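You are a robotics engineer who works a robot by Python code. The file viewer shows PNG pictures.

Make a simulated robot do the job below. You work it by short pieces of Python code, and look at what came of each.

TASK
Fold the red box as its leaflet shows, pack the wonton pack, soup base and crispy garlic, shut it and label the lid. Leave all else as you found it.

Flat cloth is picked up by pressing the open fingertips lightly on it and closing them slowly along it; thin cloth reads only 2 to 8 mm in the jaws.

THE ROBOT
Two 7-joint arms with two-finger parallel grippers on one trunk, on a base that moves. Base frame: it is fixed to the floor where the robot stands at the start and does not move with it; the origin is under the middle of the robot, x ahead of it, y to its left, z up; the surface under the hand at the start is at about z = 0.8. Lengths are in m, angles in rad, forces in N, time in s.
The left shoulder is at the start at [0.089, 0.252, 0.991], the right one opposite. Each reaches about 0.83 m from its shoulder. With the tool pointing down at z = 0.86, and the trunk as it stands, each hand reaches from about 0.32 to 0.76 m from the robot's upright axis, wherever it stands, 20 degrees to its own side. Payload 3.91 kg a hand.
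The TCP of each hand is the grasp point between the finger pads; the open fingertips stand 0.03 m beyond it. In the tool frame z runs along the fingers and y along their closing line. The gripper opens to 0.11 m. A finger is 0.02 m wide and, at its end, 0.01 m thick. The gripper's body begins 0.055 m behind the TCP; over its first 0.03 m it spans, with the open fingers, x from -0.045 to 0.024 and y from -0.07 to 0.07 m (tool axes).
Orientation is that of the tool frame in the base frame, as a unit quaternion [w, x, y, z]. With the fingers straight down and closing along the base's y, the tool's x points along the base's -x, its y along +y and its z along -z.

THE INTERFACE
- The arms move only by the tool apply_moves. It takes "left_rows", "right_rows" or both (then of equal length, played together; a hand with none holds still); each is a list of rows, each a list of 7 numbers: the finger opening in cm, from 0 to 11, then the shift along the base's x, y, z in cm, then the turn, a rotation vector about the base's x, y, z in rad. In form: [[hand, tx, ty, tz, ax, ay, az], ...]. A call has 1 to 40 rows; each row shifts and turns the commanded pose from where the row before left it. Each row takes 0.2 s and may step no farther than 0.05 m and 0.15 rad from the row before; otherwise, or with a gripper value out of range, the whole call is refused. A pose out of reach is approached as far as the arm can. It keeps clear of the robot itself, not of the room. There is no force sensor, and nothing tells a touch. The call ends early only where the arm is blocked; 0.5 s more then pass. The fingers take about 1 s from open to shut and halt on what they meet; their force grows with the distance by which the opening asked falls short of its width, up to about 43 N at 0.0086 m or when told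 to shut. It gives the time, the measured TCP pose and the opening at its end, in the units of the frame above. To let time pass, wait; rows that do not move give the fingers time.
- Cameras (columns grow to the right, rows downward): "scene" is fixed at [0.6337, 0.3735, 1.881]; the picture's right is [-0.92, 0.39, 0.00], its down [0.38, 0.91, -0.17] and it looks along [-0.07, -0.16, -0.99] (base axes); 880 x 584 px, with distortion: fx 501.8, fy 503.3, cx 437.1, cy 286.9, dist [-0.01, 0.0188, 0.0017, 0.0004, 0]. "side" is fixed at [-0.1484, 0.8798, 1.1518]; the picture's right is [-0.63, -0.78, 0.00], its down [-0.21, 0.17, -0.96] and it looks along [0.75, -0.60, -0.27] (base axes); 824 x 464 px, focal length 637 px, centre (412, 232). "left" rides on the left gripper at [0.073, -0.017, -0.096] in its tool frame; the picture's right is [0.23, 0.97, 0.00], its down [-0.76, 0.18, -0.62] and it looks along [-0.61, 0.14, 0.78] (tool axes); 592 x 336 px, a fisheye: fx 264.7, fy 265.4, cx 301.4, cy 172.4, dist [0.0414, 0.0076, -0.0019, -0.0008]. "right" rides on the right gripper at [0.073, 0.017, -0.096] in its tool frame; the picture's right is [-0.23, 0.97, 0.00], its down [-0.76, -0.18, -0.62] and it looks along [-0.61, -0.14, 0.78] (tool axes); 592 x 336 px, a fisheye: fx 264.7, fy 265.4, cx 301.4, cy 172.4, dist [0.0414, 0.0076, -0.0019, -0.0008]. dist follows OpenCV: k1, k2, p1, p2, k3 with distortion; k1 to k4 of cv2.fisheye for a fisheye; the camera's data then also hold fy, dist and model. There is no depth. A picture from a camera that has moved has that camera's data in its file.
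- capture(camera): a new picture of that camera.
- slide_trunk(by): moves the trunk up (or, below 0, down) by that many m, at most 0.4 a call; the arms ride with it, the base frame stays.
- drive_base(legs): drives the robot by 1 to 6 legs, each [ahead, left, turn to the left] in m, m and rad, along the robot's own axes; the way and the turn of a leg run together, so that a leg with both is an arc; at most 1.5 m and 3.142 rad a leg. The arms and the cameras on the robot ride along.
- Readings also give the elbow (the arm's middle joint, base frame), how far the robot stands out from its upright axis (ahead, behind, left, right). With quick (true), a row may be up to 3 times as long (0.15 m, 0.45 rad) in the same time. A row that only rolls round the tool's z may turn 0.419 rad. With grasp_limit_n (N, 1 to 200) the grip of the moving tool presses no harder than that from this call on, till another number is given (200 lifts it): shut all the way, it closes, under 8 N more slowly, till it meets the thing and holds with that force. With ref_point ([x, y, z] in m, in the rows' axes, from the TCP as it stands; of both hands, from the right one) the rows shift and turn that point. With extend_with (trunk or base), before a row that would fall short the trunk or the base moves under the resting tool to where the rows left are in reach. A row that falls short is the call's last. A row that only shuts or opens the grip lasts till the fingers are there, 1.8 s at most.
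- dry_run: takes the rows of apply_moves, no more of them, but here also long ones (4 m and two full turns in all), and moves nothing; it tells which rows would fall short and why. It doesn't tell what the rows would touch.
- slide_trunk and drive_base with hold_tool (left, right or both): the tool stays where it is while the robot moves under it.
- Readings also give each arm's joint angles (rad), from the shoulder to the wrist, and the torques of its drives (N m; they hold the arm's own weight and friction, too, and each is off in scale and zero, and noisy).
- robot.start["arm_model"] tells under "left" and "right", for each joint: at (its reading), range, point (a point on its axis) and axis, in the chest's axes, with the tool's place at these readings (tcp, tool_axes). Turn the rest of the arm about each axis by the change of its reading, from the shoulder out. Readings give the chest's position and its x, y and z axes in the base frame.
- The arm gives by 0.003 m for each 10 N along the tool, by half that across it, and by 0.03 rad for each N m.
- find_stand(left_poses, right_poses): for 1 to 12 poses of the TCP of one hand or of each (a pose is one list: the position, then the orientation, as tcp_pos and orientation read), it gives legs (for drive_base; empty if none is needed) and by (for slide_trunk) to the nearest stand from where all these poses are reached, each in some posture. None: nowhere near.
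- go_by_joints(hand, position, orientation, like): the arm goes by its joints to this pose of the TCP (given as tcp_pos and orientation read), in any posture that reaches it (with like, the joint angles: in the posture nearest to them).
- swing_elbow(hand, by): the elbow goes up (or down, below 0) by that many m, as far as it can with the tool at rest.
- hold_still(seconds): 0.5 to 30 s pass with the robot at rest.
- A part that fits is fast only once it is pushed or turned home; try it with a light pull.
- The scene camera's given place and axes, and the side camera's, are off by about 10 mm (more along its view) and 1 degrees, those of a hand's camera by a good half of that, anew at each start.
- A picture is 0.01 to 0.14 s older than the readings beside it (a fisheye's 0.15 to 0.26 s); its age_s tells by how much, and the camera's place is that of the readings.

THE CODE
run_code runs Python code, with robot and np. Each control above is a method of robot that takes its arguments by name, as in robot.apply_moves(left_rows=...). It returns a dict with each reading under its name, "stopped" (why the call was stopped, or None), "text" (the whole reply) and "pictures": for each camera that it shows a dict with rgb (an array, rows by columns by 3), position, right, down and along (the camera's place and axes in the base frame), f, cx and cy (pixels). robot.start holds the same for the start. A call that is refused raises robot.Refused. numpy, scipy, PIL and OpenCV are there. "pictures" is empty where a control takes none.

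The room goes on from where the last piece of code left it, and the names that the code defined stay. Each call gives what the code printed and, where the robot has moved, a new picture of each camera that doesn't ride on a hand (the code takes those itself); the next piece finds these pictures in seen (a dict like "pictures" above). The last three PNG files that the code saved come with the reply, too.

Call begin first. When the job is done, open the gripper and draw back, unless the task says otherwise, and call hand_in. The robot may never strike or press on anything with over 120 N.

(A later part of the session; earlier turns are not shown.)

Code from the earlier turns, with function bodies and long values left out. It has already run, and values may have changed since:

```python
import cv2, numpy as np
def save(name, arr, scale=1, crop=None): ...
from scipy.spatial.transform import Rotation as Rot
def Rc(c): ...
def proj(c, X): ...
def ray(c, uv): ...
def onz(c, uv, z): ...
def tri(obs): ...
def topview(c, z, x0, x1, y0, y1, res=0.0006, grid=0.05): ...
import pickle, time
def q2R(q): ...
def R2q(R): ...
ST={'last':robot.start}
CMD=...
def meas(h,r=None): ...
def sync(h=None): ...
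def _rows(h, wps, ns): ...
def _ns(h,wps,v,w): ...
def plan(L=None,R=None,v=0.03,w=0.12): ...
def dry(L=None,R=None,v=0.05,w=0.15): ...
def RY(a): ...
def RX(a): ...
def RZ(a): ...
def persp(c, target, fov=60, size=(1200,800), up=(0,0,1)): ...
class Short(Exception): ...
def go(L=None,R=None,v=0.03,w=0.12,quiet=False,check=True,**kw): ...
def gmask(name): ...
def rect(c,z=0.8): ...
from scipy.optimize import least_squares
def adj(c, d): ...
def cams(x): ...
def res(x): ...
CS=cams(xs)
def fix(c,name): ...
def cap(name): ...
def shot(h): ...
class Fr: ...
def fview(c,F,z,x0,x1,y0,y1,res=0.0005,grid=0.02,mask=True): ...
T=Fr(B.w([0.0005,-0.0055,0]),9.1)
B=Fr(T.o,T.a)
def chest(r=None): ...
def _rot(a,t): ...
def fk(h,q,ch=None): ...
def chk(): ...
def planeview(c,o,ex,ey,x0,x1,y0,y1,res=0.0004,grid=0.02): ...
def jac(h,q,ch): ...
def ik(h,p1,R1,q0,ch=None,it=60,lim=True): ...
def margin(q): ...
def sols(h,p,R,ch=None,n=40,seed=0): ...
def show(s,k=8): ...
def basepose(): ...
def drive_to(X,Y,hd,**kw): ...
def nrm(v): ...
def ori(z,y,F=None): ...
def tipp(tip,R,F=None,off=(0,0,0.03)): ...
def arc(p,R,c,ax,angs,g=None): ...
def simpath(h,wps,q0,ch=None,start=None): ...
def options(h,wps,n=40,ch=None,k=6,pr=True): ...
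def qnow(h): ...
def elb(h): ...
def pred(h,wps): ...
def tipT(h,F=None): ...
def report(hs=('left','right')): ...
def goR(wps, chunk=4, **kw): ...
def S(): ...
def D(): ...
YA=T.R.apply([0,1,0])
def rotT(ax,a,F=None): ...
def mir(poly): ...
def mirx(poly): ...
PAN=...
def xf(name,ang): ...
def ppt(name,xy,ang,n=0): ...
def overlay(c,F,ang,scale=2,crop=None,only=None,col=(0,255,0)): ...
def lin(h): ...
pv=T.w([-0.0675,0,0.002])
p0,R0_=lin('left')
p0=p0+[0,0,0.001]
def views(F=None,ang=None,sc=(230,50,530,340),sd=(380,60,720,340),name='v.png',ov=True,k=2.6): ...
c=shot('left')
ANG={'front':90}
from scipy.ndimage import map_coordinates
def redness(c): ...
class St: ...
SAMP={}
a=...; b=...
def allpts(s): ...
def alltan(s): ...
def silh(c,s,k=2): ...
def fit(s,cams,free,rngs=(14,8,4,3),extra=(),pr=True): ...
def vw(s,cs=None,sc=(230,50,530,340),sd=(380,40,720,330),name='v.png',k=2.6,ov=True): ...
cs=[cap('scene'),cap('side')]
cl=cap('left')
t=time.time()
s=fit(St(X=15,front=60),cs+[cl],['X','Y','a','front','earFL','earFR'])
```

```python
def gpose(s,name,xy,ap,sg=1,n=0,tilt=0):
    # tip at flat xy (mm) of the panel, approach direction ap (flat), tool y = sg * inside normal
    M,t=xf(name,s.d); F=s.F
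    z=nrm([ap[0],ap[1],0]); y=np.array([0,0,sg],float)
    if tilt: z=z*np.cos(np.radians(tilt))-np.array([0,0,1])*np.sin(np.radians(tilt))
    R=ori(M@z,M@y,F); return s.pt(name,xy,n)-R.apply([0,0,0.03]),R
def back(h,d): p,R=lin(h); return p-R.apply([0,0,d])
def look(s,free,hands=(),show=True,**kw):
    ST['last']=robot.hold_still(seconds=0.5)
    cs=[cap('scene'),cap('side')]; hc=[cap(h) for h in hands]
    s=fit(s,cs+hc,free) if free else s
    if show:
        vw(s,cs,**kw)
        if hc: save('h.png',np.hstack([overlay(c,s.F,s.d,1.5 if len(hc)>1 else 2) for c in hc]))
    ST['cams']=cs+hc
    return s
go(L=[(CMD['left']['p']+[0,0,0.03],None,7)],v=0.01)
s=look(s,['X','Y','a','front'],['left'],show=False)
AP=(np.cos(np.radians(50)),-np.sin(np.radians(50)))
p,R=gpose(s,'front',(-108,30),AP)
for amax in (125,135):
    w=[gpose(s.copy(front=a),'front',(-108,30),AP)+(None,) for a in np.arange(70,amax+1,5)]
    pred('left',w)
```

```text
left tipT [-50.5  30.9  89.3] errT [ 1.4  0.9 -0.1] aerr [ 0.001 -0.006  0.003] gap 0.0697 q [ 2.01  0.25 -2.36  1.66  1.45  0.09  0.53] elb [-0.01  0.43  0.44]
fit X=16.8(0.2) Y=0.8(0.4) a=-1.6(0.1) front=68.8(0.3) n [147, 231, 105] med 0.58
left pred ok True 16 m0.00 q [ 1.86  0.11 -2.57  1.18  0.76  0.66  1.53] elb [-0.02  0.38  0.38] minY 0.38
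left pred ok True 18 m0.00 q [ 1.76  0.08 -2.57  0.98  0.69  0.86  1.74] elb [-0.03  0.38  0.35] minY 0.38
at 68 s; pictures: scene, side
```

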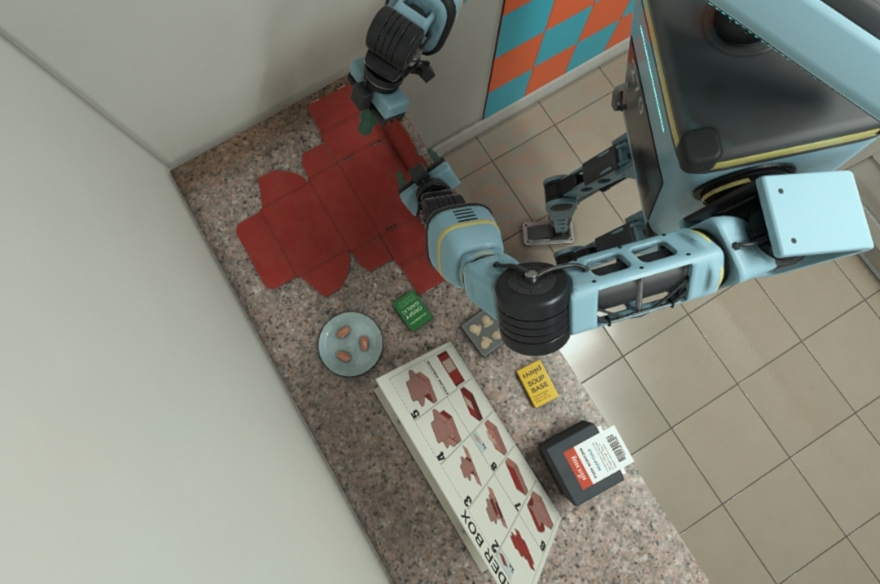

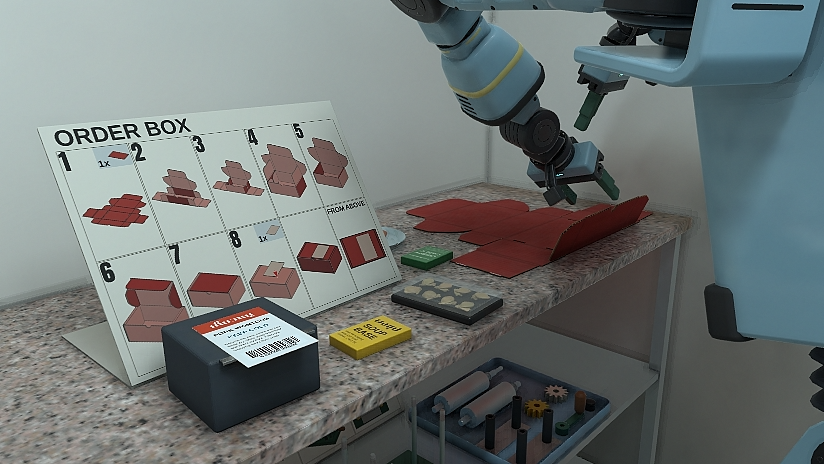

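```python
def swing(h,by):
    ST['last']=robot.swing_elbow(hand=h,by=by); report([h])
G=dict(name='front',xy=(-110,30),ap=AP)
p,R=gpose(s,**G)
go(L=[(p-R.apply([0,0,0.07]),R,4)],v=0.02)
swing('left',-0.08)
go(L=[(p,R,3)],v=0.015)
go(L=[(None,None,0)])
p1,R1=gpose(s.copy(X=0,Y=0,a=0,z=1),**G)
go(L=[(p1,R1,0)],v=0.01)
p1,R1=gpose(s.copy(X=0,Y=0,a=0,z=50),**G)
go(L=[(p1,R1,0)],v=0.01)
s1=look(s.copy(X=0,Y=0,a=0,z=35,ry=10,front=59,back=5),['X','Y','a','z','ry','rx','front','back','lid','outL','outR'],['left'])
```

```text
left tipT [-78.3  87.3  86. ] errT [0.  0.1 0.9] aerr [ 0.    -0.002  0.003] gap 0.0397 q [ 1.47  0.58 -1.78  2.07  0.22 -0.79  0.69] elb [-0.02  0.53  0.3 ]
left tipT [-78.5  86.8  85.6] errT [-0.  -0.4  0.6] aerr [0.003 0.002 0.001] gap 0.0397 q [ 1.12  0.58 -1.38  2.07  0.34 -0.88  0.26] elb [-0.06  0.56  0.21]
left tipT [-64.1  33.4  43.5] errT [-0.5  0.3  0.5] aerr [0.003 0.002 0.001] gap 0.0295 q [ 1.1   0.42 -1.4   1.79  0.32 -0.76  0.23] elb [-0.08  0.51  0.2 ]
left tipT [-63.9  33.5  44. ] errT [-0.3  0.3  1. ] aerr [0.004 0.    0.002] gap 0.0028 q [ 1.1   0.42 -1.4   1.8   0.32 -0.76  0.23] elb [-0.08  0.51  0.2 ]
left tipT [-81.7  29.7  43.6] errT [-0.5 -0.3 -0.5] aerr [ 0.001 -0.002  0.002] gap 0.0026 q [ 1.06  0.39 -1.39  1.83  0.24 -0.84  0.27] elb [-0.08  0.5   0.19]
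left tipT [-80.8  30.5  92.5] errT [ 0.5  0.4 -0.5] aerr [ 0.004 -0.     0.001] gap 0.0026 q [ 1.13  0.4  -1.35  1.93  0.33 -0.95  0.26] elb [-0.07  0.5   0.2 ]
fit X=-0.1(0.3) Y=1.2(0.4) a=-0.2(0.1) z=38.2(0.6) ry=9.7(0.4) rx=0.2(0.1) front=59.0(0.6) back=9.6(1.4) lid=-8.8(1.4) outL=1.9(0.3) outR=0.8(0.5) n [169, 153, 45] med 0.51
at 76 s; pictures: scene, side, v.png, h.png
```

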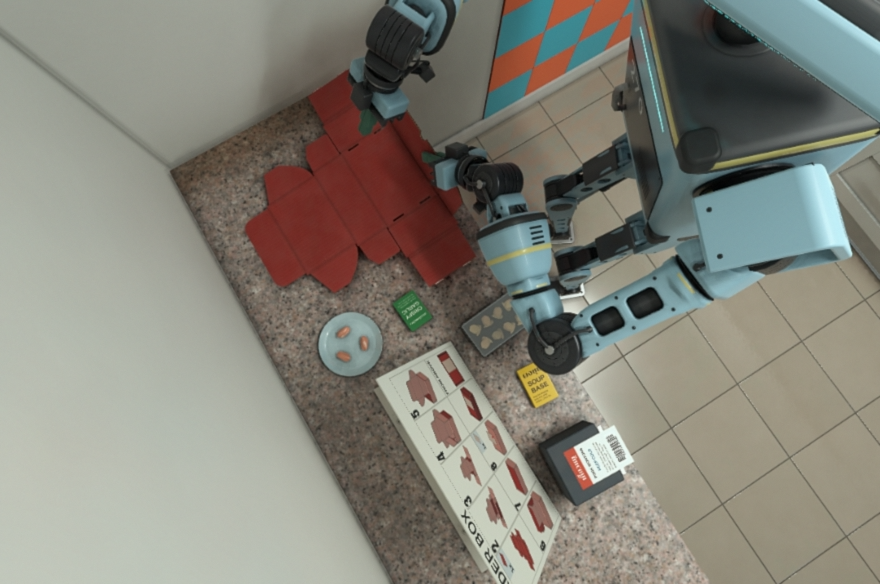

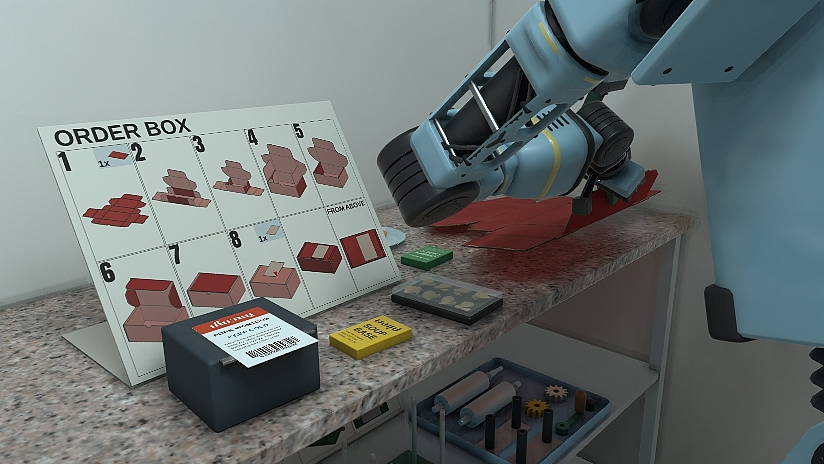

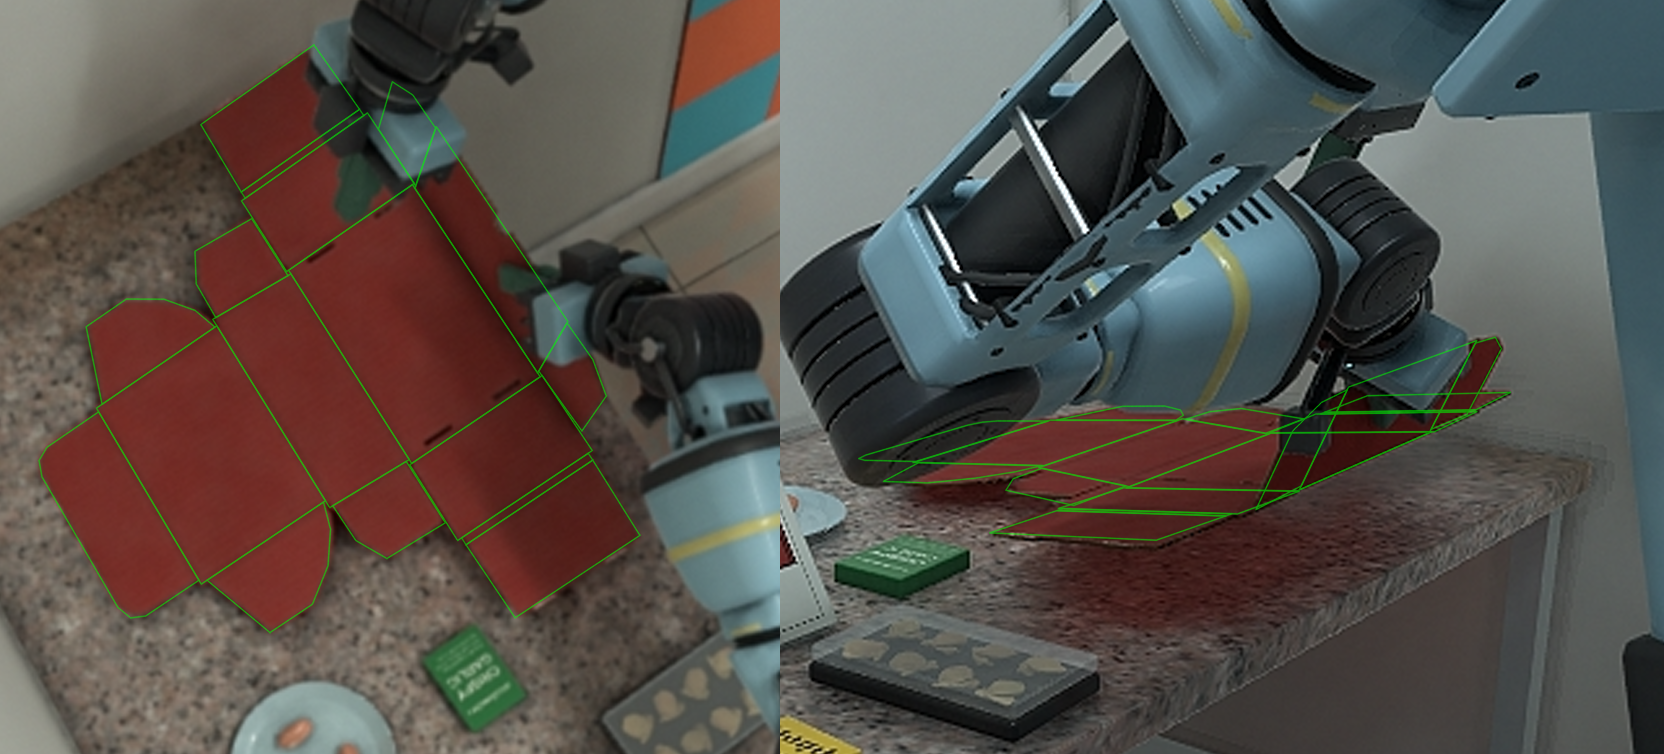

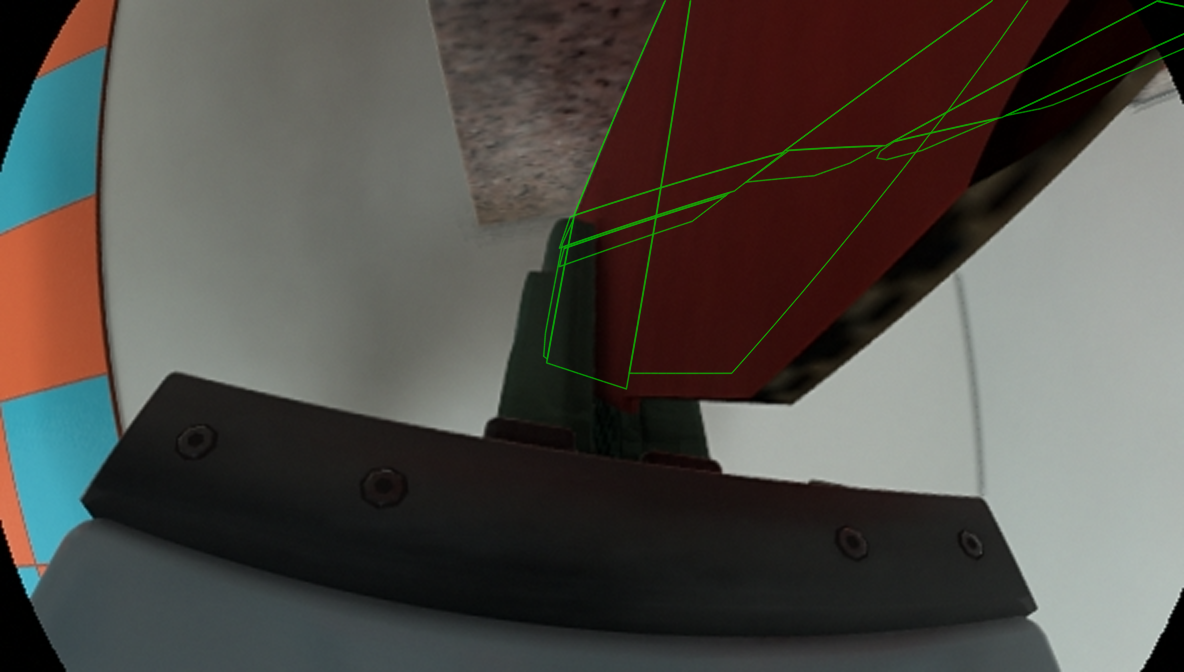

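```python
s=s.copy(X=0,Y=0,a=0,z=0,earFL=0,earFR=0)
sz=s.copy(z=1.5)
go(L=[gpose(sz,**G)+(0,)],v=0.012)
w=[gpose(sz.copy(front=a),**G)+(0,) for a in list(np.arange(74,122,5))+[122]]
pred('left',w)
go(L=w,v=0.02,w=0.1)
sa=look(s.copy(front=122),['X','Y','a','z','front'],[],show=False)
w=[gpose(sz.copy(front=a),**G)+(0,) for a in np.arange(116,85,-5)]
go(L=w,v=0.02,w=0.1)
go(L=[(None,None,4)])
s=look(s.copy(front=86),['X','Y','a','front'],['left'])
```

```text
left tipT [-80.1  30.3  45.6] errT [1.2 0.2 1.1] aerr [ 0.004 -0.001 -0.001] gap 0.0026 q [ 1.05  0.39 -1.37  1.83  0.25 -0.84  0.25] elb [-0.08  0.5   0.19]
left pred ok True 11 m0.70 q [ 1.2   0.38 -1.28  1.33  1.81 -0.74 -0.4 ] elb [-0.06  0.49  0.22] minY 0.49
left tipT [-40.   31.2  42.5] errT [1.1 1.2 1.7] aerr [ 0.001 -0.     0.001] gap 0.0026 q [ 1.18  0.38 -1.26  1.33  1.78 -0.76 -0.39] elb [-0.06  0.49  0.22]
fit X=-0.2(0.2) Y=2.4(0.4) a=-0.1(0.1) z=1.3(0.2) front=121.4(0.9) n [162, 147] med 0.33
left tipT [-69.4  29.3  47.9] errT [-1.2 -0.7  0.3] aerr [ 0.002  0.004 -0.001] gap 0.0026 q [ 1.2   0.43 -1.42  1.74  0.7  -0.68  0.24] elb [-0.06  0.5   0.22]
left tipT [-67.5  30.1  48.8] errT [0.6 0.1 1.2] aerr [-0.    -0.001 -0.001] gap 0.0395 q [ 1.19  0.43 -1.42  1.74  0.69 -0.67  0.24] elb [-0.06  0.5   0.22]
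fit X=-1.0(0.2) Y=0.6(0.4) a=-0.3(0.1) front=82.6(0.4) n [163, 184, 139] med 0.56
at 84 s; pictures: scene, side, v.png, h.png
```

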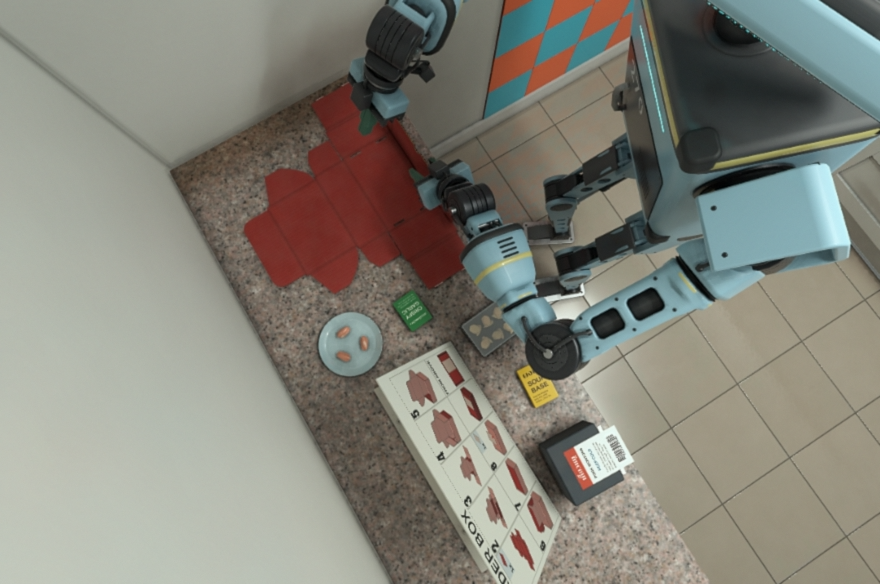

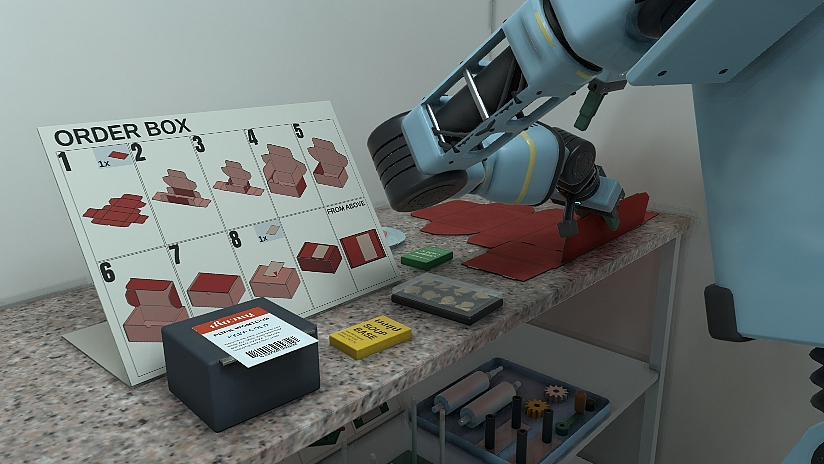

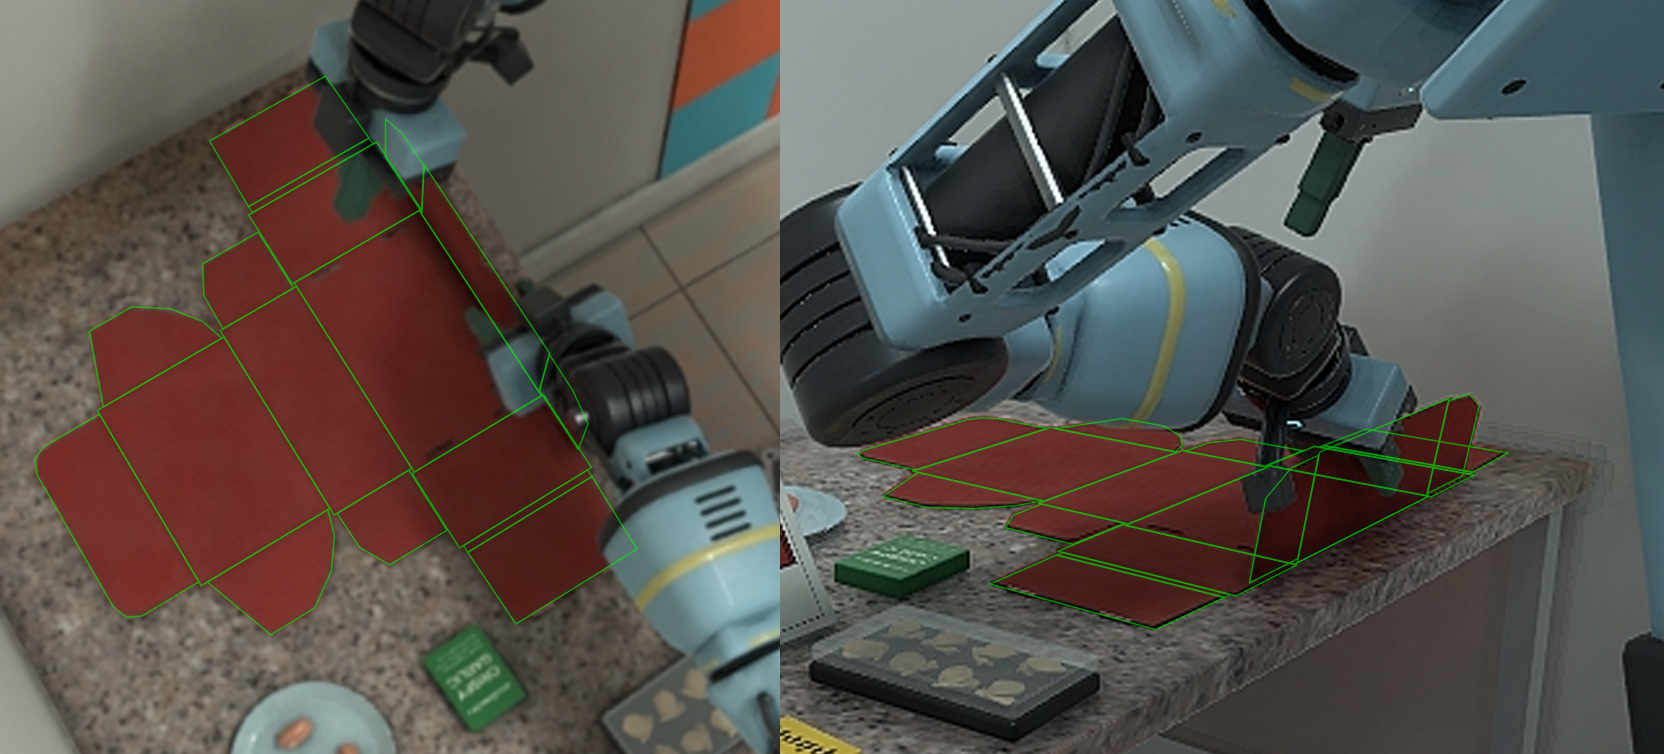

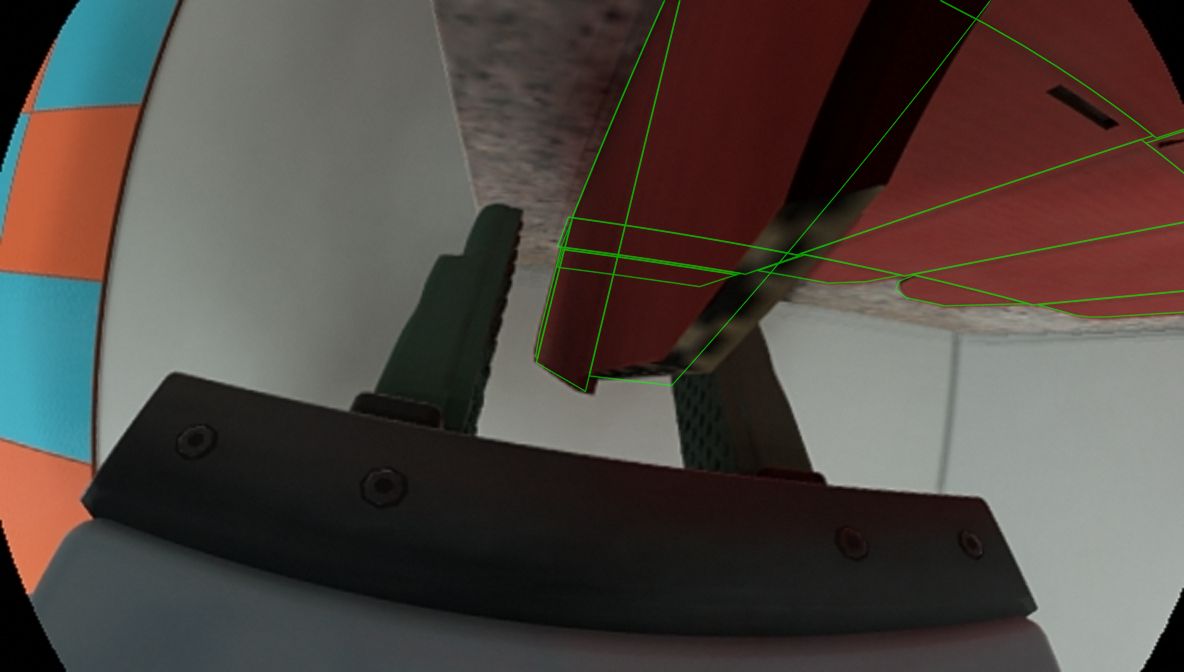

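```python
sz=s.copy(z=0)
go(L=[gpose(sz,**G)+(4,),(None,None,0)],quiet=True)
sz=s.copy(z=1.0)
go(L=[gpose(sz.copy(front=a),**G)+(0,) for a in list(np.arange(88,128,5))+[128]],v=0.02,w=0.1)
go(L=[gpose(sz.copy(front=a),**G)+(0,) for a in np.arange(123,87,-5)],v=0.02,w=0.1)
go(L=[(None,None,4)])
s=look(s.copy(front=87),['X','Y','a','front'],['left'],show=False)
ST['last']=robot.hold_still(seconds=10)
s=look(s.copy(front=87),['X','Y','a','front'],['left'],show=False)
# right-hand grasp options on the front wall
for psi in (-20,0,20):
  for sg in (1,-1):
    GR=dict(name='front',xy=(-105,-35),ap=(np.cos(np.radians(psi)),-np.sin(np.radians(psi))),sg=sg)
    w=[gpose(s,**GR)+(None,)]
    p,R=w[0][:2]
    w+=arc(p+[0,0,0.02],R,s.pt('front',(-65,0))+[0,0,0.02],YA,[-15,-30,-45])
    print(psi,sg); options('right',w,k=3)
report()
```

```text
left tipT [-37.3  30.5  39.1] errT [ 0.9 -0.3  1.5] aerr [-0.001 -0.006 -0.003] gap 0.0024 q [ 1.2   0.35 -1.26  1.24  1.95 -0.8  -0.48] elb [-0.06  0.48  0.22]
left tipT [-67.1  32.5  49. ] errT [0.2 1.6 1.7] aerr [-0.003 -0.005  0.002] gap 0.0024 q [ 1.25  0.45 -1.48  1.73  0.74 -0.62  0.28] elb [-0.05  0.5   0.23]
left tipT [-67.1  32.4  48.9] errT [0.4 1.5 1.7] aerr [-0.001  0.003  0.002] gap 0.0396 q [ 1.26  0.45 -1.49  1.73  0.75 -0.62  0.27] elb [-0.05  0.5   0.23]
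fit X=-1.0(0.2) Y=1.0(0.3) a=-0.4(0.1) front=87.8(0.4) n [160, 194, 130] med 0.59
fit X=-1.0(0.2) Y=1.2(0.4) a=-0.4(0.1) front=87.8(0.4) n [161, 196, 130] med 0.61
-20 1
True 7 m0.56 [ 1.4   0.56 -1.34  1.43 -1.64  1.32 -1.23] -> [ 1.03  0.95 -1.25  1.96 -2.28  0.52 -1.1 ] elb [-0.37 -0.2   0.29] [-0.52 -0.24  0.26] minY -0.24 minZ 0.26 j2 0.56
True 7 m0.56 [ 1.44  0.57 -1.4   1.43  1.54 -1.29  1.91] -> [ 1.09  0.96 -1.32  1.96  0.84 -0.49  2.09] elb [-0.37 -0.2   0.29] [-0.51 -0.24  0.27] minY -0.25 minZ 0.27 j2 0.57
True 7 m0.39 [ 1.12  0.43 -0.86  1.43  1.18 -1.61  1.84] -> [ 0.61  0.75 -0.67  1.96  0.94 -0.81  1.67] elb [-0.38 -0.16  0.22] [-0.55 -0.18  0.18] minY -0.19 minZ 0.18 j2 0.43
-20 -1
True 7 m0.56 [ 1.62  0.57 -1.68  1.43  1.71 -1.13 -1.24] -> [ 1.31  0.97 -1.6   1.96  0.72 -0.39 -0.82] elb [-0.35 -0.21  0.34] [-0.49 -0.26  0.3 ] minY -0.26 minZ 0.30 j2 0.57
True 7 m0.50 [ 1.22  0.5  -1.03  1.43  1.3  -1.5  -1.26] -> [ 0.76  0.85 -0.89  1.96  0.93 -0.68 -1.33] elb [-0.38 -0.18  0.24] [-0.54 -0.21  0.21] minY -0.21 minZ 0.21 j2 0.50
True 7 m0.43 [ 1.15  0.46 -0.91  1.43 -1.92  1.58  1.85] -> [ 0.65  0.79 -0.74  1.96 -2.2   0.77  1.72] elb [-0.38 -0.16  0.22] [-0.54 -0.19  0.19] minY -0.20 minZ 0.19 j2 0.46
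0 1
True 7 m0.41 [ 1.34  0.46 -1.26  1.54  1.08 -1.57  2.14] -> [ 0.96  0.83 -1.23  2.1   0.25 -0.96  2.52] elb [-0.35 -0.17  0.26] [-0.5  -0.22  0.23] minY -0.22 minZ 0.23 j2 0.46
True 7 m0.15 [ 1.03  0.28 -0.77  1.54  0.69 -1.86  1.9 ] -> [ 0.52  0.59 -0.66  2.1   0.29 -1.08  2.02] elb [-0.37 -0.11  0.19] [-0.54 -0.13  0.14] minY -0.14 minZ 0.14 j2 0.28
True 7 m0.04 [ 0.91  0.12 -0.53  1.54  0.42 -1.97  1.71] -> [ 0.36  0.34 -0.4   2.1   0.28 -1.17  1.7 ] elb [-0.37 -0.06  0.16] [-0.55 -0.06  0.1 ] minY -0.07 minZ 0.10 j2 0.12
0 -1
True 7 m0.41 [ 1.81  0.44 -1.94  1.54  1.49 -1.14 -0.88] -> [ 1.56  0.83 -1.95  2.1   0.14 -0.88 -0.09] elb [-0.32 -0.19  0.38] [-0.43 -0.25  0.33] minY -0.25 minZ 0.33 j2 0.44
True 7 m0.41 [ 1.39  0.47 -1.33  1.54  1.12 -1.53 -0.98] -> [ 1.03  0.85 -1.31  2.1   0.24 -0.95 -0.56] elb [-0.35 -0.18  0.28] [-0.49 -0.23  0.24] minY -0.23 minZ 0.24 j2 0.47
True 7 m0.21 [ 1.1   0.33 -0.88  1.54  0.79 -1.79 -1.17] -> [ 0.61  0.67 -0.79  2.1   0.28 -1.05 -0.99] elb [-0.36 -0.13  0.2 ] [-0.53 -0.16  0.16] minY -0.17 minZ 0.16 j2 0.33
20 1
True 7 m0.17 [ 1.39  0.34 -1.41  1.55  0.83 -1.76  2.3 ] -> [ 1.16  0.66 -1.54  2.09 -0.   -1.44  2.83] elb [-0.32 -0.14  0.27] [-0.43 -0.2   0.23] minY -0.20 minZ 0.23 j2 0.34
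True 7 m0.07 [ 1.12  0.24 -1.03  1.55  0.48 -1.94  2.05] -> [ 0.77  0.58 -1.09  2.09 -0.13 -1.41  2.48] elb [-0.34 -0.1   0.2 ] [-0.48 -0.15  0.16] minY -0.15 minZ 0.16 j2 0.24
True 7 m0.04 [ 0.75 -0.21 -0.36  1.55 -0.41 -1.96  1.38] -> [ 0.23 -0.02 -0.37  2.09 -0.35 -1.2   1.62] elb [-0.36  0.05  0.14] [-0.53  0.07  0.08] minY 0.05 minZ 0.08 j2 -0.21
20 -1
True 7 m0.43 [ 1.64  0.33 -1.75  1.55  1.08 -1.55 -0.7 ] -> [ 1.49  0.62 -1.91  2.09  0.1  -1.42 -0.03] elb [-0.3  -0.15  0.33] [-0.38 -0.21  0.3 ] minY -0.21 minZ 0.30 j2 0.33
True 7 m0.30 [ 1.45  0.34 -1.49  1.55  0.9  -1.71 -0.8 ] -> [ 1.24  0.66 -1.63  2.09  0.03 -1.44 -0.24] elb [-0.31 -0.15  0.28] [-0.42 -0.21  0.25] minY -0.21 minZ 0.25 j2 0.34
True 7 m0.16 [ 1.26  0.31 -1.23  1.55  0.68 -1.85 -0.94] -> [ 0.98  0.64 -1.34  2.09 -0.06 -1.43 -0.47] elb [-0.33 -0.13  0.23] [-0.46 -0.18  0.2 ] minY -0.18 minZ 0.20 j2 0.31
left tipT [-67.1  32.4  49. ] errT [0.4 1.5 1.8] aerr [-0.001  0.003  0.002] gap 0.0396 q [ 1.26  0.45 -1.49  1.73  0.75 -0.62  0.27] elb [-0.05  0.5   0.23]
right tipT [ 17.5 -31.7 197.9] errT [-4.   0.2  0.3] aerr [-0.002  0.003  0.001] gap 0.0004 q [ 1.39  0.38 -0.92  1.63 -2.24  1.64 -2.7 ] elb [-0.33 -0.16  0.28]
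at 100 s; pictures: scene, side
```

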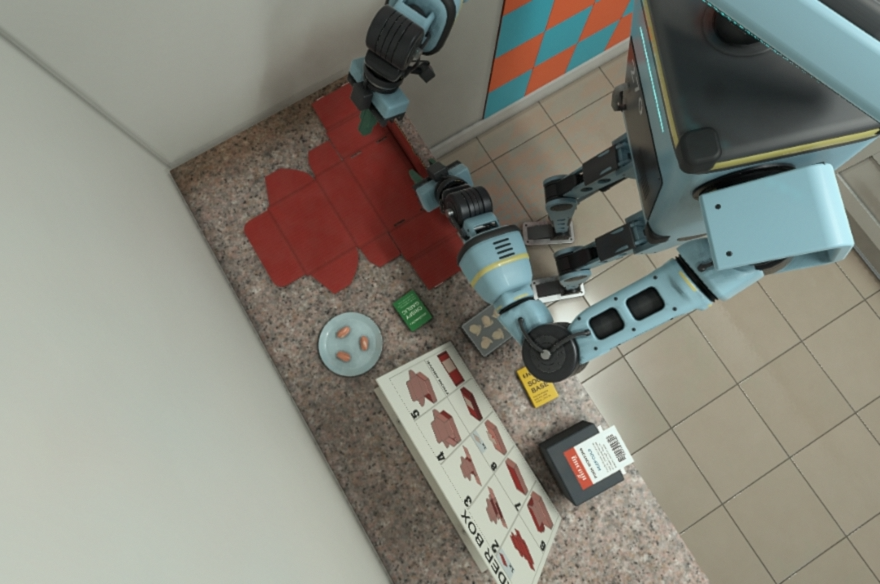

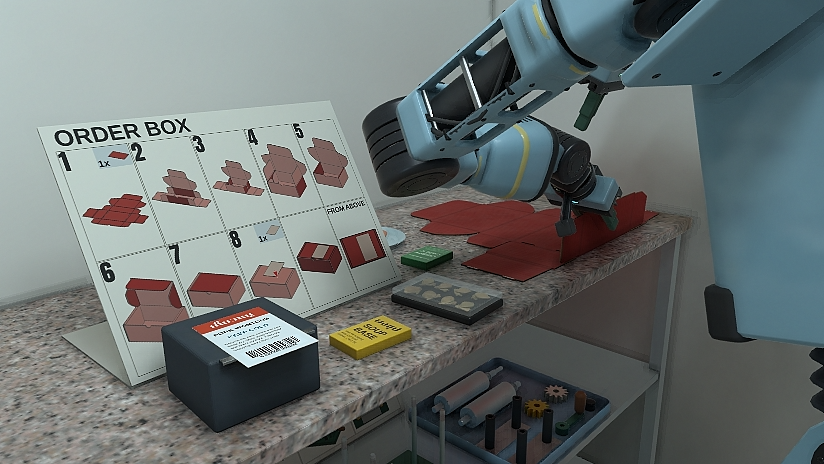

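```python
X_,e=tri([(CS[0],(376.5,379)),(CS[1],(330,101))]); print('leaf TR',T.l(X_),e); LTR=T.l(X_)
X_,e=tri([(CS[0],(450.5,342)),(CS[1],(401,279))]); print('leaf BR',T.l(X_),e)
X_,e=tri([(CS[0],(561,517)),(CS[1],(131,386))]); print('leaf BL',T.l(X_),e)
X_,e=tri([(CS[0],(633.5,461)),(CS[1],(248.5,367))]); print('label corner',T.l(X_),e)
X_,e=tri([(CS[0],(615,425.5)),(CS[1],(318,340))]); print('label corner',T.l(X_),e)
def gboxes(h,g):
    g=g/100/2; cy=-0.021 if h=='left' else 0.021
    Bx={'f+':([0,g+0.005,0.015],[0.01,0.005,0.015]),'f-':([0,-g-0.005,0.015],[0.01,0.005,0.015]),
        'F+':([0,g+0.0075,-0.0225],[0.01,0.0075,0.0225]),'F-':([0,-g-0.0075,-0.0225],[0.01,0.0075,0.0225]),
        'c+':([0,g+0.009,-0.05],[0.012,0.01,0.005]),'c-':([0,-g-0.009,-0.05],[0.012,0.01,0.005]),
        'rail':([0,0,-0.065],[0.021,max(0.066,g+0.018),0.01]),'body':([0,0,-0.088],[0.025,0.063,0.013]),
        'blk':([-0.033,0,-0.076],[0.013,0.018,0.02]),'flange':([0,0,-0.125],[0.038,0.038,0.025]),
        'cam':([0.086,cy,-0.112],[0.022,0.017,0.022]),'stalk':([0.055,cy*0.6,-0.13],[0.025,0.008,0.012])}
    return {k:(np.array(a),np.array(b)) for k,(a,b) in Bx.items()}
def sdbox(P_,c,hs):
    d=np.abs(P_-c)-hs; return np.linalg.norm(np.maximum(d,0),axis=1)+np.minimum(d.max(1),0)
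from matplotlib.path import Path as MP
GRID={}
for n in PAN:
    P_=np.array(PAN[n][3],float); xs_=np.arange(P_[:,0].min()+2,P_[:,0].max(),7); ys_=np.arange(P_[:,1].min()+2,P_[:,1].max(),7)
    g=np.array([(x,y) for x in xs_ for y in ys_]); g=g[MP(P_).contains_points(g)]
    GRID[n]=np.concatenate([g,SAMP[n][0],P_])
def boxpts(c,hs,a=0,st=0.012):
    g=np.array([(x,y,z) for x in np.linspace(-hs[0],hs[0],int(2*hs[0]/st)+2) for y in np.linspace(-hs[1],hs[1],int(2*hs[1]/st)+2) for z in (0,hs[2])])
    return T.w(RZ(a).apply(g)+[c[0],c[1],0])
OBS={'leaflet':T.w(np.array([[0.082+(LTR[0]-0.082)*u,y,LTR[2]*u] for u in np.linspace(0,1,25) for y in np.linspace(0.385,0.83,36)])),
     'plate':T.w(np.array([[0.266+r*np.cos(a),0.276+r*np.sin(a),0.02] for a in np.linspace(0,6.28,36) for r in (0.03,0.07)])),
     'garlic':boxpts((0.115,0.287),(0.029,0.038,0.018)),'wonton':boxpts((-0.025,0.407),(0.068,0.043,0.03),3),
     'soup':boxpts((-0.022,0.567),(0.03,0.042,0.02)),'disp':boxpts((-0.005,0.735),(0.06,0.062,0.075))}
def caps(pts):
    w,e,sh=pts[5],pts[3],pts[1]; d=(e-w)/np.linalg.norm(e-w); u=(sh-e)/np.linalg.norm(sh-e)
    return [('wrist',w,0.052)]+[('fore',w+d*t,r) for t,r in((0.085,0.07),(0.12,0.07),(0.16,0.058),(0.2,0.05),(0.25,0.055))]+[('elbow',e,0.07)]+[('upper',e+u*t,0.06) for t in(0.08,0.16,0.24)]
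CORN=np.array([(a,b,c) for a in(-1,1) for b in(-1,1) for c in(-1,1)])
def handpts(h,p,R,g):
    out=[]
    for k,(c,hs) in gboxes(h,g).items():
        gg=np.array([(x,y,z) for x in np.linspace(-1,1,3) for y in np.linspace(-1,1,max(2,int(hs[1]/0.008))) for z in np.linspace(-1,1,3)])
        out.append(p+R.apply(c+gg*hs))
    return np.concatenate(out)
def clear(h,p,R,g,s=None,pts=None,skip=(),other=None):
    res={}
    sets=dict(OBS)
    if s is not None: sets.update({n:s.pt(n,GRID[n]) for n in PAN})
    if other is not None: sets['otherhand']=other
    gb=gboxes(h,g); Mi=R.inv()
    for n,P_ in sets.items():
        Lc=Mi.apply(P_-p)
        for k,(c,hs) in gb.items():
            if (k[0],n) in skip or (k[0],'*') in skip and n in PAN: continue
            res[(k,n)]=sdbox(Lc,c,hs).min()
        if pts is not None:
            for k,c,r in caps(pts): res[(k,n)]=min(res.get((k,n),9),np.linalg.norm(P_-c,axis=1).min()-r)
    def env(k,Q,r):
        Q=T.l(Q).reshape(-1,3)
        dt=sdbox(Q,np.array([0.146,0.45,-0.015]),np.array([0.26,0.735,0.015])).min()-r
        res[(k,'table')]=min(res.get((k,'table'),9),dt); res[(k,'wall')]=min(res.get((k,'wall'),9),min(Q[:,1].min()+0.295,0.405-Q[:,0].max())-r)
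    for k,(c,hs) in gb.items(): env(k,p+R.apply(c+CORN*hs),0)
    if pts is not None:
        for k,c,r in caps(pts): env(k,c,r)
    return res
def pathclear(h,wps,states,q0=None,skip=(),thr=0.012,other=None,g0=None):
    q=qnow(h) if q0 is None else q0; worst={}; g=CMD[h]['g'] if g0 is None else g0; m=9; E=[]
    if not isinstance(states,list): states=[states]*len(wps)
    for i,((p,R,g1),s_) in enumerate(zip(wps,states)):
        g=g if g1 is None else g1
        o,ok=simpath(h,[(p,R,None)],q)
        if not ok: print('IK fails at wp',i, np.round(o[-1][0],2) if o else ''); break
        q,pts=o[-1]; m=min(m,min(margin(x[0]) for x in o)); E.append(T.l(pts[3]))
        for k,d in clear(h,p,R,g,s_,pts,skip,other).items():
            if d<thr and d<worst.get(k,(9,))[0]: worst[k]=(d,i)
    print(h,'margin %.2f'%m,'qend',np.round(q,2),'elb',np.round(E[-1],2) if E else '','minY %.2f'%min([e[1] for e in E] or [9]),'| close:',', '.join('%s/%s %.0f@%d'%(k[0],k[1],d*1000,i) for k,(d,i) in sorted(worst.items(),key=lambda x:x[1][0])))
    return q
# left grasp on back wall + ear
for tilt in (25,):
  for sg in (1,-1):
    GB=dict(name='back',xy=(110,82),ap=(-np.sin(np.radians(tilt)),-np.cos(np.radians(tilt))),sg=sg)
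    sts=[s.copy(X=-30,Y=20,a=0,back=b) for b in range(55,131,5)]
    sts=[s.copy(X=-50,Y=30,a=0,z=60,ry=-35,back=-5)]+sts
    w=[gpose(x,**GB)+(0.3,) for x in sts]
    print(tilt,sg,'cam dir T',np.round(T.R.inv().apply(w[8][1].apply([1,0,0])),2)); o=options('left',w,k=3)
    if o: pathclear('left',w,sts,o[0][3],skip=[(f,n) for f in 'fFc' for n in('back','earBL')])
```

```text
leaf TR [0.23083823 0.3823054  0.26380593] [array([ 0.1, -0.4]), array([-0.4, -0. ])]
leaf BR [0.08151704 0.38558696 0.00560512] [array([ 0.1, -0.2]), array([-0.3,  0. ])]
leaf BL [0.08391042 0.80266609 0.00491927] [array([0.1, 0.4]), array([0.8, 0. ])]
label corner [-0.08864485  0.77016186  0.07537091] [array([-0. , -0.3]), array([-0.6, -0. ])]
label corner [-0.09716905  0.6970719   0.0772029 ] [array([ 0. , -0.3]), array([-0.5,  0. ])]
Traceback (most recent call last):
  File "code30", line 18, in <module>
    from matplotlib.path import Path as MP
ModuleNotFoundError: No module named 'matplotlib'
at 100 s; pictures: none, as the robot has not moved
```

```python
GRID={}
for n in PAN:
    P_=np.array(PAN[n][3],float); xs_=np.arange(P_[:,0].min()+2,P_[:,0].max(),7); ys_=np.arange(P_[:,1].min()+2,P_[:,1].max(),7)
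    g=np.array([(x,y) for x in xs_ for y in ys_ if cv2.pointPolygonTest(np.float32(P_),(float(x),float(y)),False)>=0])
    GRID[n]=np.concatenate([g,SAMP[n][0],P_])
def boxpts(c,hs,a=0,st=0.012):
    g=np.array([(x,y,z) for x in np.linspace(-hs[0],hs[0],int(2*hs[0]/st)+2) for y in np.linspace(-hs[1],hs[1],int(2*hs[1]/st)+2) for z in (0,hs[2])])
    return T.w(RZ(a).apply(g)+[c[0],c[1],0])
OBS={'leaflet':T.w(np.array([[0.080+(LTR[0]-0.082)*u,y,LTR[2]*u] for u in np.linspace(0,1,25) for y in np.linspace(0.383,0.805,36)])),
     'plate':T.w(np.array([[0.266+r*np.cos(a),0.276+r*np.sin(a),0.02] for a in np.linspace(0,6.28,36) for r in (0.03,0.07)])),
     'garlic':boxpts((0.115,0.287),(0.029,0.038,0.018)),'wonton':boxpts((-0.025,0.407),(0.068,0.043,0.03),3),
     'soup':boxpts((-0.022,0.567),(0.03,0.042,0.02)),'disp':boxpts((-0.02,0.735),(0.078,0.062,0.077))}
def caps(pts):
    w,e,sh=pts[5],pts[3],pts[1]; d=(e-w)/np.linalg.norm(e-w); u=(sh-e)/np.linalg.norm(sh-e)
    return [('wrist',w,0.052)]+[('fore',w+d*t,r) for t,r in((0.085,0.07),(0.12,0.07),(0.16,0.058),(0.2,0.05),(0.25,0.055))]+[('elbow',e,0.07)]+[('upper',e+u*t,0.06) for t in(0.08,0.16,0.24)]
CORN=np.array([(a,b,c) for a in(-1,1) for b in(-1,1) for c in(-1,1)])
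def handpts(h,p,R,g,arm=True):
    out=[]
    for k,(c,hs) in gboxes(h,g).items():
        gg=np.array([(x,y,z) for x in np.linspace(-1,1,3) for y in np.linspace(-1,1,max(2,int(hs[1]/0.008))) for z in np.linspace(-1,1,3)])
        out.append(p+R.apply(c+gg*hs))
    if arm:
        q,ok,pts=ik(h,p,R,qnow(h)); sp=np.random.default_rng(0).normal(size=(60,3)); sp/=np.linalg.norm(sp,axis=1,keepdims=True)
        for k,c,r in caps(pts)[:5]: out.append(c+sp*r)
    return np.concatenate(out)
def clear(h,p,R,g,s=None,pts=None,skip=(),other=None):
    res={}
    sets=dict(OBS)
    if s is not None: sets.update({n:s.pt(n,GRID[n]) for n in PAN})
    if other is not None: sets['otherhand']=other
    gb=gboxes(h,g); Mi=R.inv()
    for n,P_ in sets.items():
        Lc=Mi.apply(P_-p)
        for k,(c,hs) in gb.items():
            if k[-1] in '+-' and ((k[0],n) in skip or (k,n) in skip): continue
            res[(k,n)]=sdbox(Lc,c,hs).min()
        if pts is not None:
            for k,c,r in caps(pts): res[(k,n)]=min(res.get((k,n),9),np.linalg.norm(P_-c,axis=1).min()-r)
    def env(k,Q,r):
        Q=T.l(Q).reshape(-1,3)
        dt=sdbox(Q,np.array([0.146,0.45,-0.015]),np.array([0.26,0.735,0.015])).min()-r
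        res[(k,'table')]=min(res.get((k,'table'),9),dt); res[(k,'wall')]=min(res.get((k,'wall'),9),min(Q[:,1].min()+0.295,0.405-Q[:,0].max())-r)
    for k,(c,hs) in gb.items(): env(k,p+R.apply(c+CORN*hs),0)
    if pts is not None:
        for k,c,r in caps(pts): env(k,c,r)
    return res
def pathclear(h,wps,states,q0=None,skip=(),thr=0.012,other=None,g0=None):
    q=qnow(h) if q0 is None else q0; worst={}; g=CMD[h]['g'] if g0 is None else g0; m=9; E=[]
    if not isinstance(states,list): states=[states]*len(wps)
    for i,((p,R,g1),s_) in enumerate(zip(wps,states)):
        g=g if g1 is None else g1
        o,ok=simpath(h,[(p,R,None)],q)
        if not ok: print('IK fails at wp',i, np.round(o[-1][0],2) if o else ''); break
        q,pts=o[-1]; m=min(m,min(margin(x[0]) for x in o)); E.append(T.l(pts[3]))
        for k,d in clear(h,p,R,g,s_,pts,skip,other[i] if isinstance(other,list) else other).items():
            if d<thr and d<worst.get(k,(9,))[0]: worst[k]=(d,i)
    print(h,'margin %.2f'%m,'qend',np.round(q,2),'elb',np.round(E[-1],2) if E else '','minY %.2f'%min([e[1] for e in E] or [9]),'| close:',', '.join('%s/%s %.0f@%d'%(k[0],k[1],d*1000,i) for k,(d,i) in sorted(worst.items(),key=lambda x:x[1][0])[:14]))
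    return q
for tilt in (25,):
  for sg in (1,-1):
    GB=dict(name='back',xy=(110,82),ap=(-np.sin(np.radians(tilt)),-np.cos(np.radians(tilt))),sg=sg)
    sts=[s.copy(X=-30,Y=20,a=0,back=b) for b in range(55,131,5)]
    sts=[s.copy(X=-50,Y=30,a=0,z=60,ry=-35,back=-5)]+sts
    w=[gpose(x,**GB)+(0.3,) for x in sts]
    print(tilt,sg,'cam dir T',np.round(T.R.inv().apply(w[8][1].apply([1,0,0])),2)); o=options('left',w,k=3)
    if o: pathclear('left',w,sts,o[0][3],skip=[(f,n) for f in 'fFc' for n in('back','earBL')])
```

```text
25 1 cam dir T [ 0.   -0.42  0.91]
True 19 m0.79 [ 1.52  0.63 -1.77  1.27 -0.01  0.79 -0.93] -> [ 1.28  0.66 -1.76  1.73 -0.79 -0.4  -1.98] elb [-0.01  0.55  0.31] [-0.05  0.57  0.25] minY 0.53 minZ 0.25 j2 0.54
True 19 m0.57 [ 0.82  0.2  -0.24  1.27 -1.53  1.39 -0.27] -> [ 0.42  0.26 -0.48  1.73 -2.24  0.57 -1.39] elb [-0.13  0.48  0.14] [-0.24  0.55  0.09] minY 0.47 minZ 0.09 j2 0.17
True 19 m0.48 [ 0.92  0.4  -0.6   1.27 -1.2   1.15 -0.32] -> [ 0.56  0.45 -0.75  1.73 -2.38  0.38 -1.02] elb [-0.1   0.53  0.17] [-0.18  0.58  0.12] minY 0.51 minZ 0.12 j2 0.34
left margin 0.79 qend [ 1.28  0.66 -1.76  1.73 -0.79 -0.4  -1.98] elb [-0.05  0.57  0.25] minY 0.53 | close: cam/wingL 4@10, rail/outL 6@16, rail/earBL 6@13, rail/table 6@16, blk/earBL 7@13, rail/topL 10@16, body/inL 11@16, body/topL 11@16, rail/wingL 11@1, rail/inL 12@16, body/table 12@16
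25 -1 cam dir T [-0.    0.42 -0.91]
True 19 m0.70 [ 0.89  0.36 -0.51  1.27  1.86 -1.21 -0.3 ] -> [ 0.53  0.41 -0.68  1.73  0.81 -0.42 -1.12] elb [-0.11  0.52  0.16] [-0.2   0.57  0.11] minY 0.50 minZ 0.11 j2 0.30
True 19 m0.63 [ 1.05  0.53 -0.9   1.27  2.23 -0.99 -0.42] -> [ 0.67  0.54 -0.92  1.73  0.56 -0.29 -0.69] elb [-0.07  0.55  0.21] [-0.15  0.59  0.14] minY 0.53 minZ 0.14 j2 0.44
True 19 m0.51 [ 0.81  0.12 -0.12  1.27  1.5  -1.48 -0.27] -> [ 0.38  0.18 -0.39  1.73  0.91 -0.64 -1.5 ] elb [-0.15  0.46  0.14] [-0.26  0.53  0.09] minY 0.46 minZ 0.09 j2 0.11
left margin 0.70 qend [ 0.53  0.41 -0.68  1.73  0.81 -0.42 -1.12] elb [-0.2   0.57  0.11] minY 0.50 | close: cam/inL -14@16, cam/table -14@12, blk/wingL -7@0, rail/outL 6@16, rail/earBL 6@13, rail/table 6@16, fore/wonton 9@16, rail/topL 10@16, body/inL 11@16, body/topL 11@16, rail/wingL 11@1, rail/inL 12@16, body/table 12@16
at 100 s; pictures: none, as the robot has not moved
```

```python
go(L=[(back('left',0.07),None,4),(back('left',0.07)+[0,0.03,0.09],None,4)],v=0.025)
tilt=22
GB=dict(name='back',xy=(113,84),ap=(-np.sin(np.radians(tilt)),-np.cos(np.radians(tilt))),sg=1)
sH=s.copy(X=-40,Y=35,a=0,z=60,ry=-35,back=-5,front=78)
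pB,RB=gpose(sH,**GB)
wait=(pB-RB.apply([0,0,0.10])+[0,0,0.03],RB,5)
w=[wait,(pB-RB.apply([0,0,0.10]),RB,5),(pB-RB.apply([0,0,0.05]),RB,5),(pB,RB,5)]
sts=[s.copy(X=-30,Y=30,a=0,back=b) for b in range(55,131,5)]
w2=[gpose(x,**GB)+(0.3,) for x in sts]
o=options('left',w+w2,k=4)
for oo in o[:3]: pathclear('left',w+w2,[sH]*4+sts,oo[3],skip=[(f,n) for f in 'fFc' for n in('back','earBL')])
def jpath(h,q1,s=None,g=None,n=12):
    q0=qnow(h); worst={}
    for t in np.linspace(0,1,n):
        p,M,pts,_=fk(h,q0+(q1-q0)*t)
        for k,d in clear(h,p,Rot.from_matrix(M),g or CMD[h]['g'],s,pts).items():
            if d<0.05 and d<worst.get(k,(9,))[0]: worst[k]=(d,t)
    print('jpath',', '.join('%s/%s %.0f@%.1f'%(k[0],k[1],d*1000,i) for k,(d,i) in sorted(worst.items(),key=lambda x:x[1][0])[:8]))
jpath('left',o[0][3],s); qL=o[0][3]
GR=dict(name='front',xy=(-103,35),ap=(np.cos(np.radians(-10)),-np.sin(np.radians(-10))),sg=1)
p,R=gpose(s,**GR); pH,RH=gpose(sH,**GR)
wr=[(p-R.apply([0,0,0.08]),R,4),(p,R,4),(p+[0,0,0.015],R,0),(pH,RH,0)]
pathclear('right',wr,[s,s,s.copy(z=15),sH],skip=[(f,'front') for f in 'fFc'])
```

```text
left tipT [-63.2 115.5 182.3] errT [0.8 1.2 0.2] aerr [-0.001  0.003  0.002] gap 0.0396 q [ 1.44  0.74 -1.39  2.15  0.97 -0.81  0.32] elb [-0.02  0.59  0.31]
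True 24 m0.79 [ 1.52  0.88 -1.65  1.36 -0.1   0.93 -0.84] -> [ 1.11  0.71 -1.55  1.72 -0.9  -0.26 -2.  ] elb [-0.03  0.63  0.33] [-0.07  0.6   0.23] minY 0.54 minZ 0.23 j2 0.58
True 24 m0.72 [ 0.88  0.59 -0.43  1.36 -1.1   1.28 -0.28] -> [ 0.52  0.46 -0.69  1.72 -2.12  0.36 -1.29] elb [-0.1   0.59  0.19] [-0.19  0.59  0.12] minY 0.52 minZ 0.12 j2 0.34
True 24 m0.59 [ 0.97  0.72 -0.69  1.36 -0.88  1.14 -0.38] -> [ 0.63  0.56 -0.87  1.72 -2.27  0.25 -1.01] elb [-0.08  0.61  0.22] [-0.16  0.6   0.14] minY 0.54 minZ 0.14 j2 0.44
True 24 m0.49 [ 1.17  0.83 -1.06  1.36 -0.57  1.01 -0.54] -> [ 1.49  0.63 -2.08  1.72 -1.07 -0.54 -1.53] elb [-0.06  0.63  0.27] [-0.02  0.56  0.29] minY 0.55 minZ 0.21 j2 0.53
left margin 0.79 qend [ 1.11  0.71 -1.55  1.72 -0.9  -0.26 -2.  ] elb [-0.07  0.6   0.23] minY 0.54 | close: wrist/leaflet -30@1, flange/leaflet 3@1, cam/wingL 4@7, rail/outL 5@19, rail/table 5@19, rail/topL 7@19, rail/earBL 8@9, body/inL 9@19, body/topL 9@19, body/garlic 9@4, rail/inL 9@19, blk/earBL 9@4, body/table 10@19
left margin 0.72 qend [ 0.52  0.46 -0.69  1.72 -2.12  0.36 -1.29] elb [-0.19  0.59  0.12] minY 0.52 | close: wrist/leaflet -30@1, flange/leaflet 3@1, cam/wingL 4@7, rail/outL 5@19, rail/table 5@19, fore/wonton 7@19, rail/topL 7@19, rail/earBL 8@9, body/inL 9@19, body/topL 9@19, body/garlic 9@4, rail/inL 9@19, blk/earBL 9@4, body/table 10@19
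left margin 0.59 qend [ 0.63  0.56 -0.87  1.72 -2.27  0.25 -1.01] elb [-0.16  0.6   0.14] minY 0.54 | close: wrist/leaflet -30@1, flange/leaflet 3@1, cam/wingL 4@7, rail/outL 5@19, rail/table 5@19, rail/topL 7@19, rail/earBL 8@9, body/inL 9@19, body/topL 9@19, body/garlic 9@4, rail/inL 9@19, blk/earBL 9@4, body/table 10@19
jpath wrist/leaflet -15@1.0, flange/leaflet 11@1.0, stalk/leaflet 27@1.0, fore/leaflet 28@1.0, body/leaflet 42@1.0, cam/leaflet 43@1.0
IK fails at wp 3 [ 0.55  0.46 -0.75  2.15 -2.76  1.28 -1.13]
right margin 0.00 qend [ 1.    0.19 -0.73  1.57 -2.36  1.86 -1.17] elb [-0.36 -0.08  0.18] minY -0.10 | close:
at 102 s; pictures: scene, side
```

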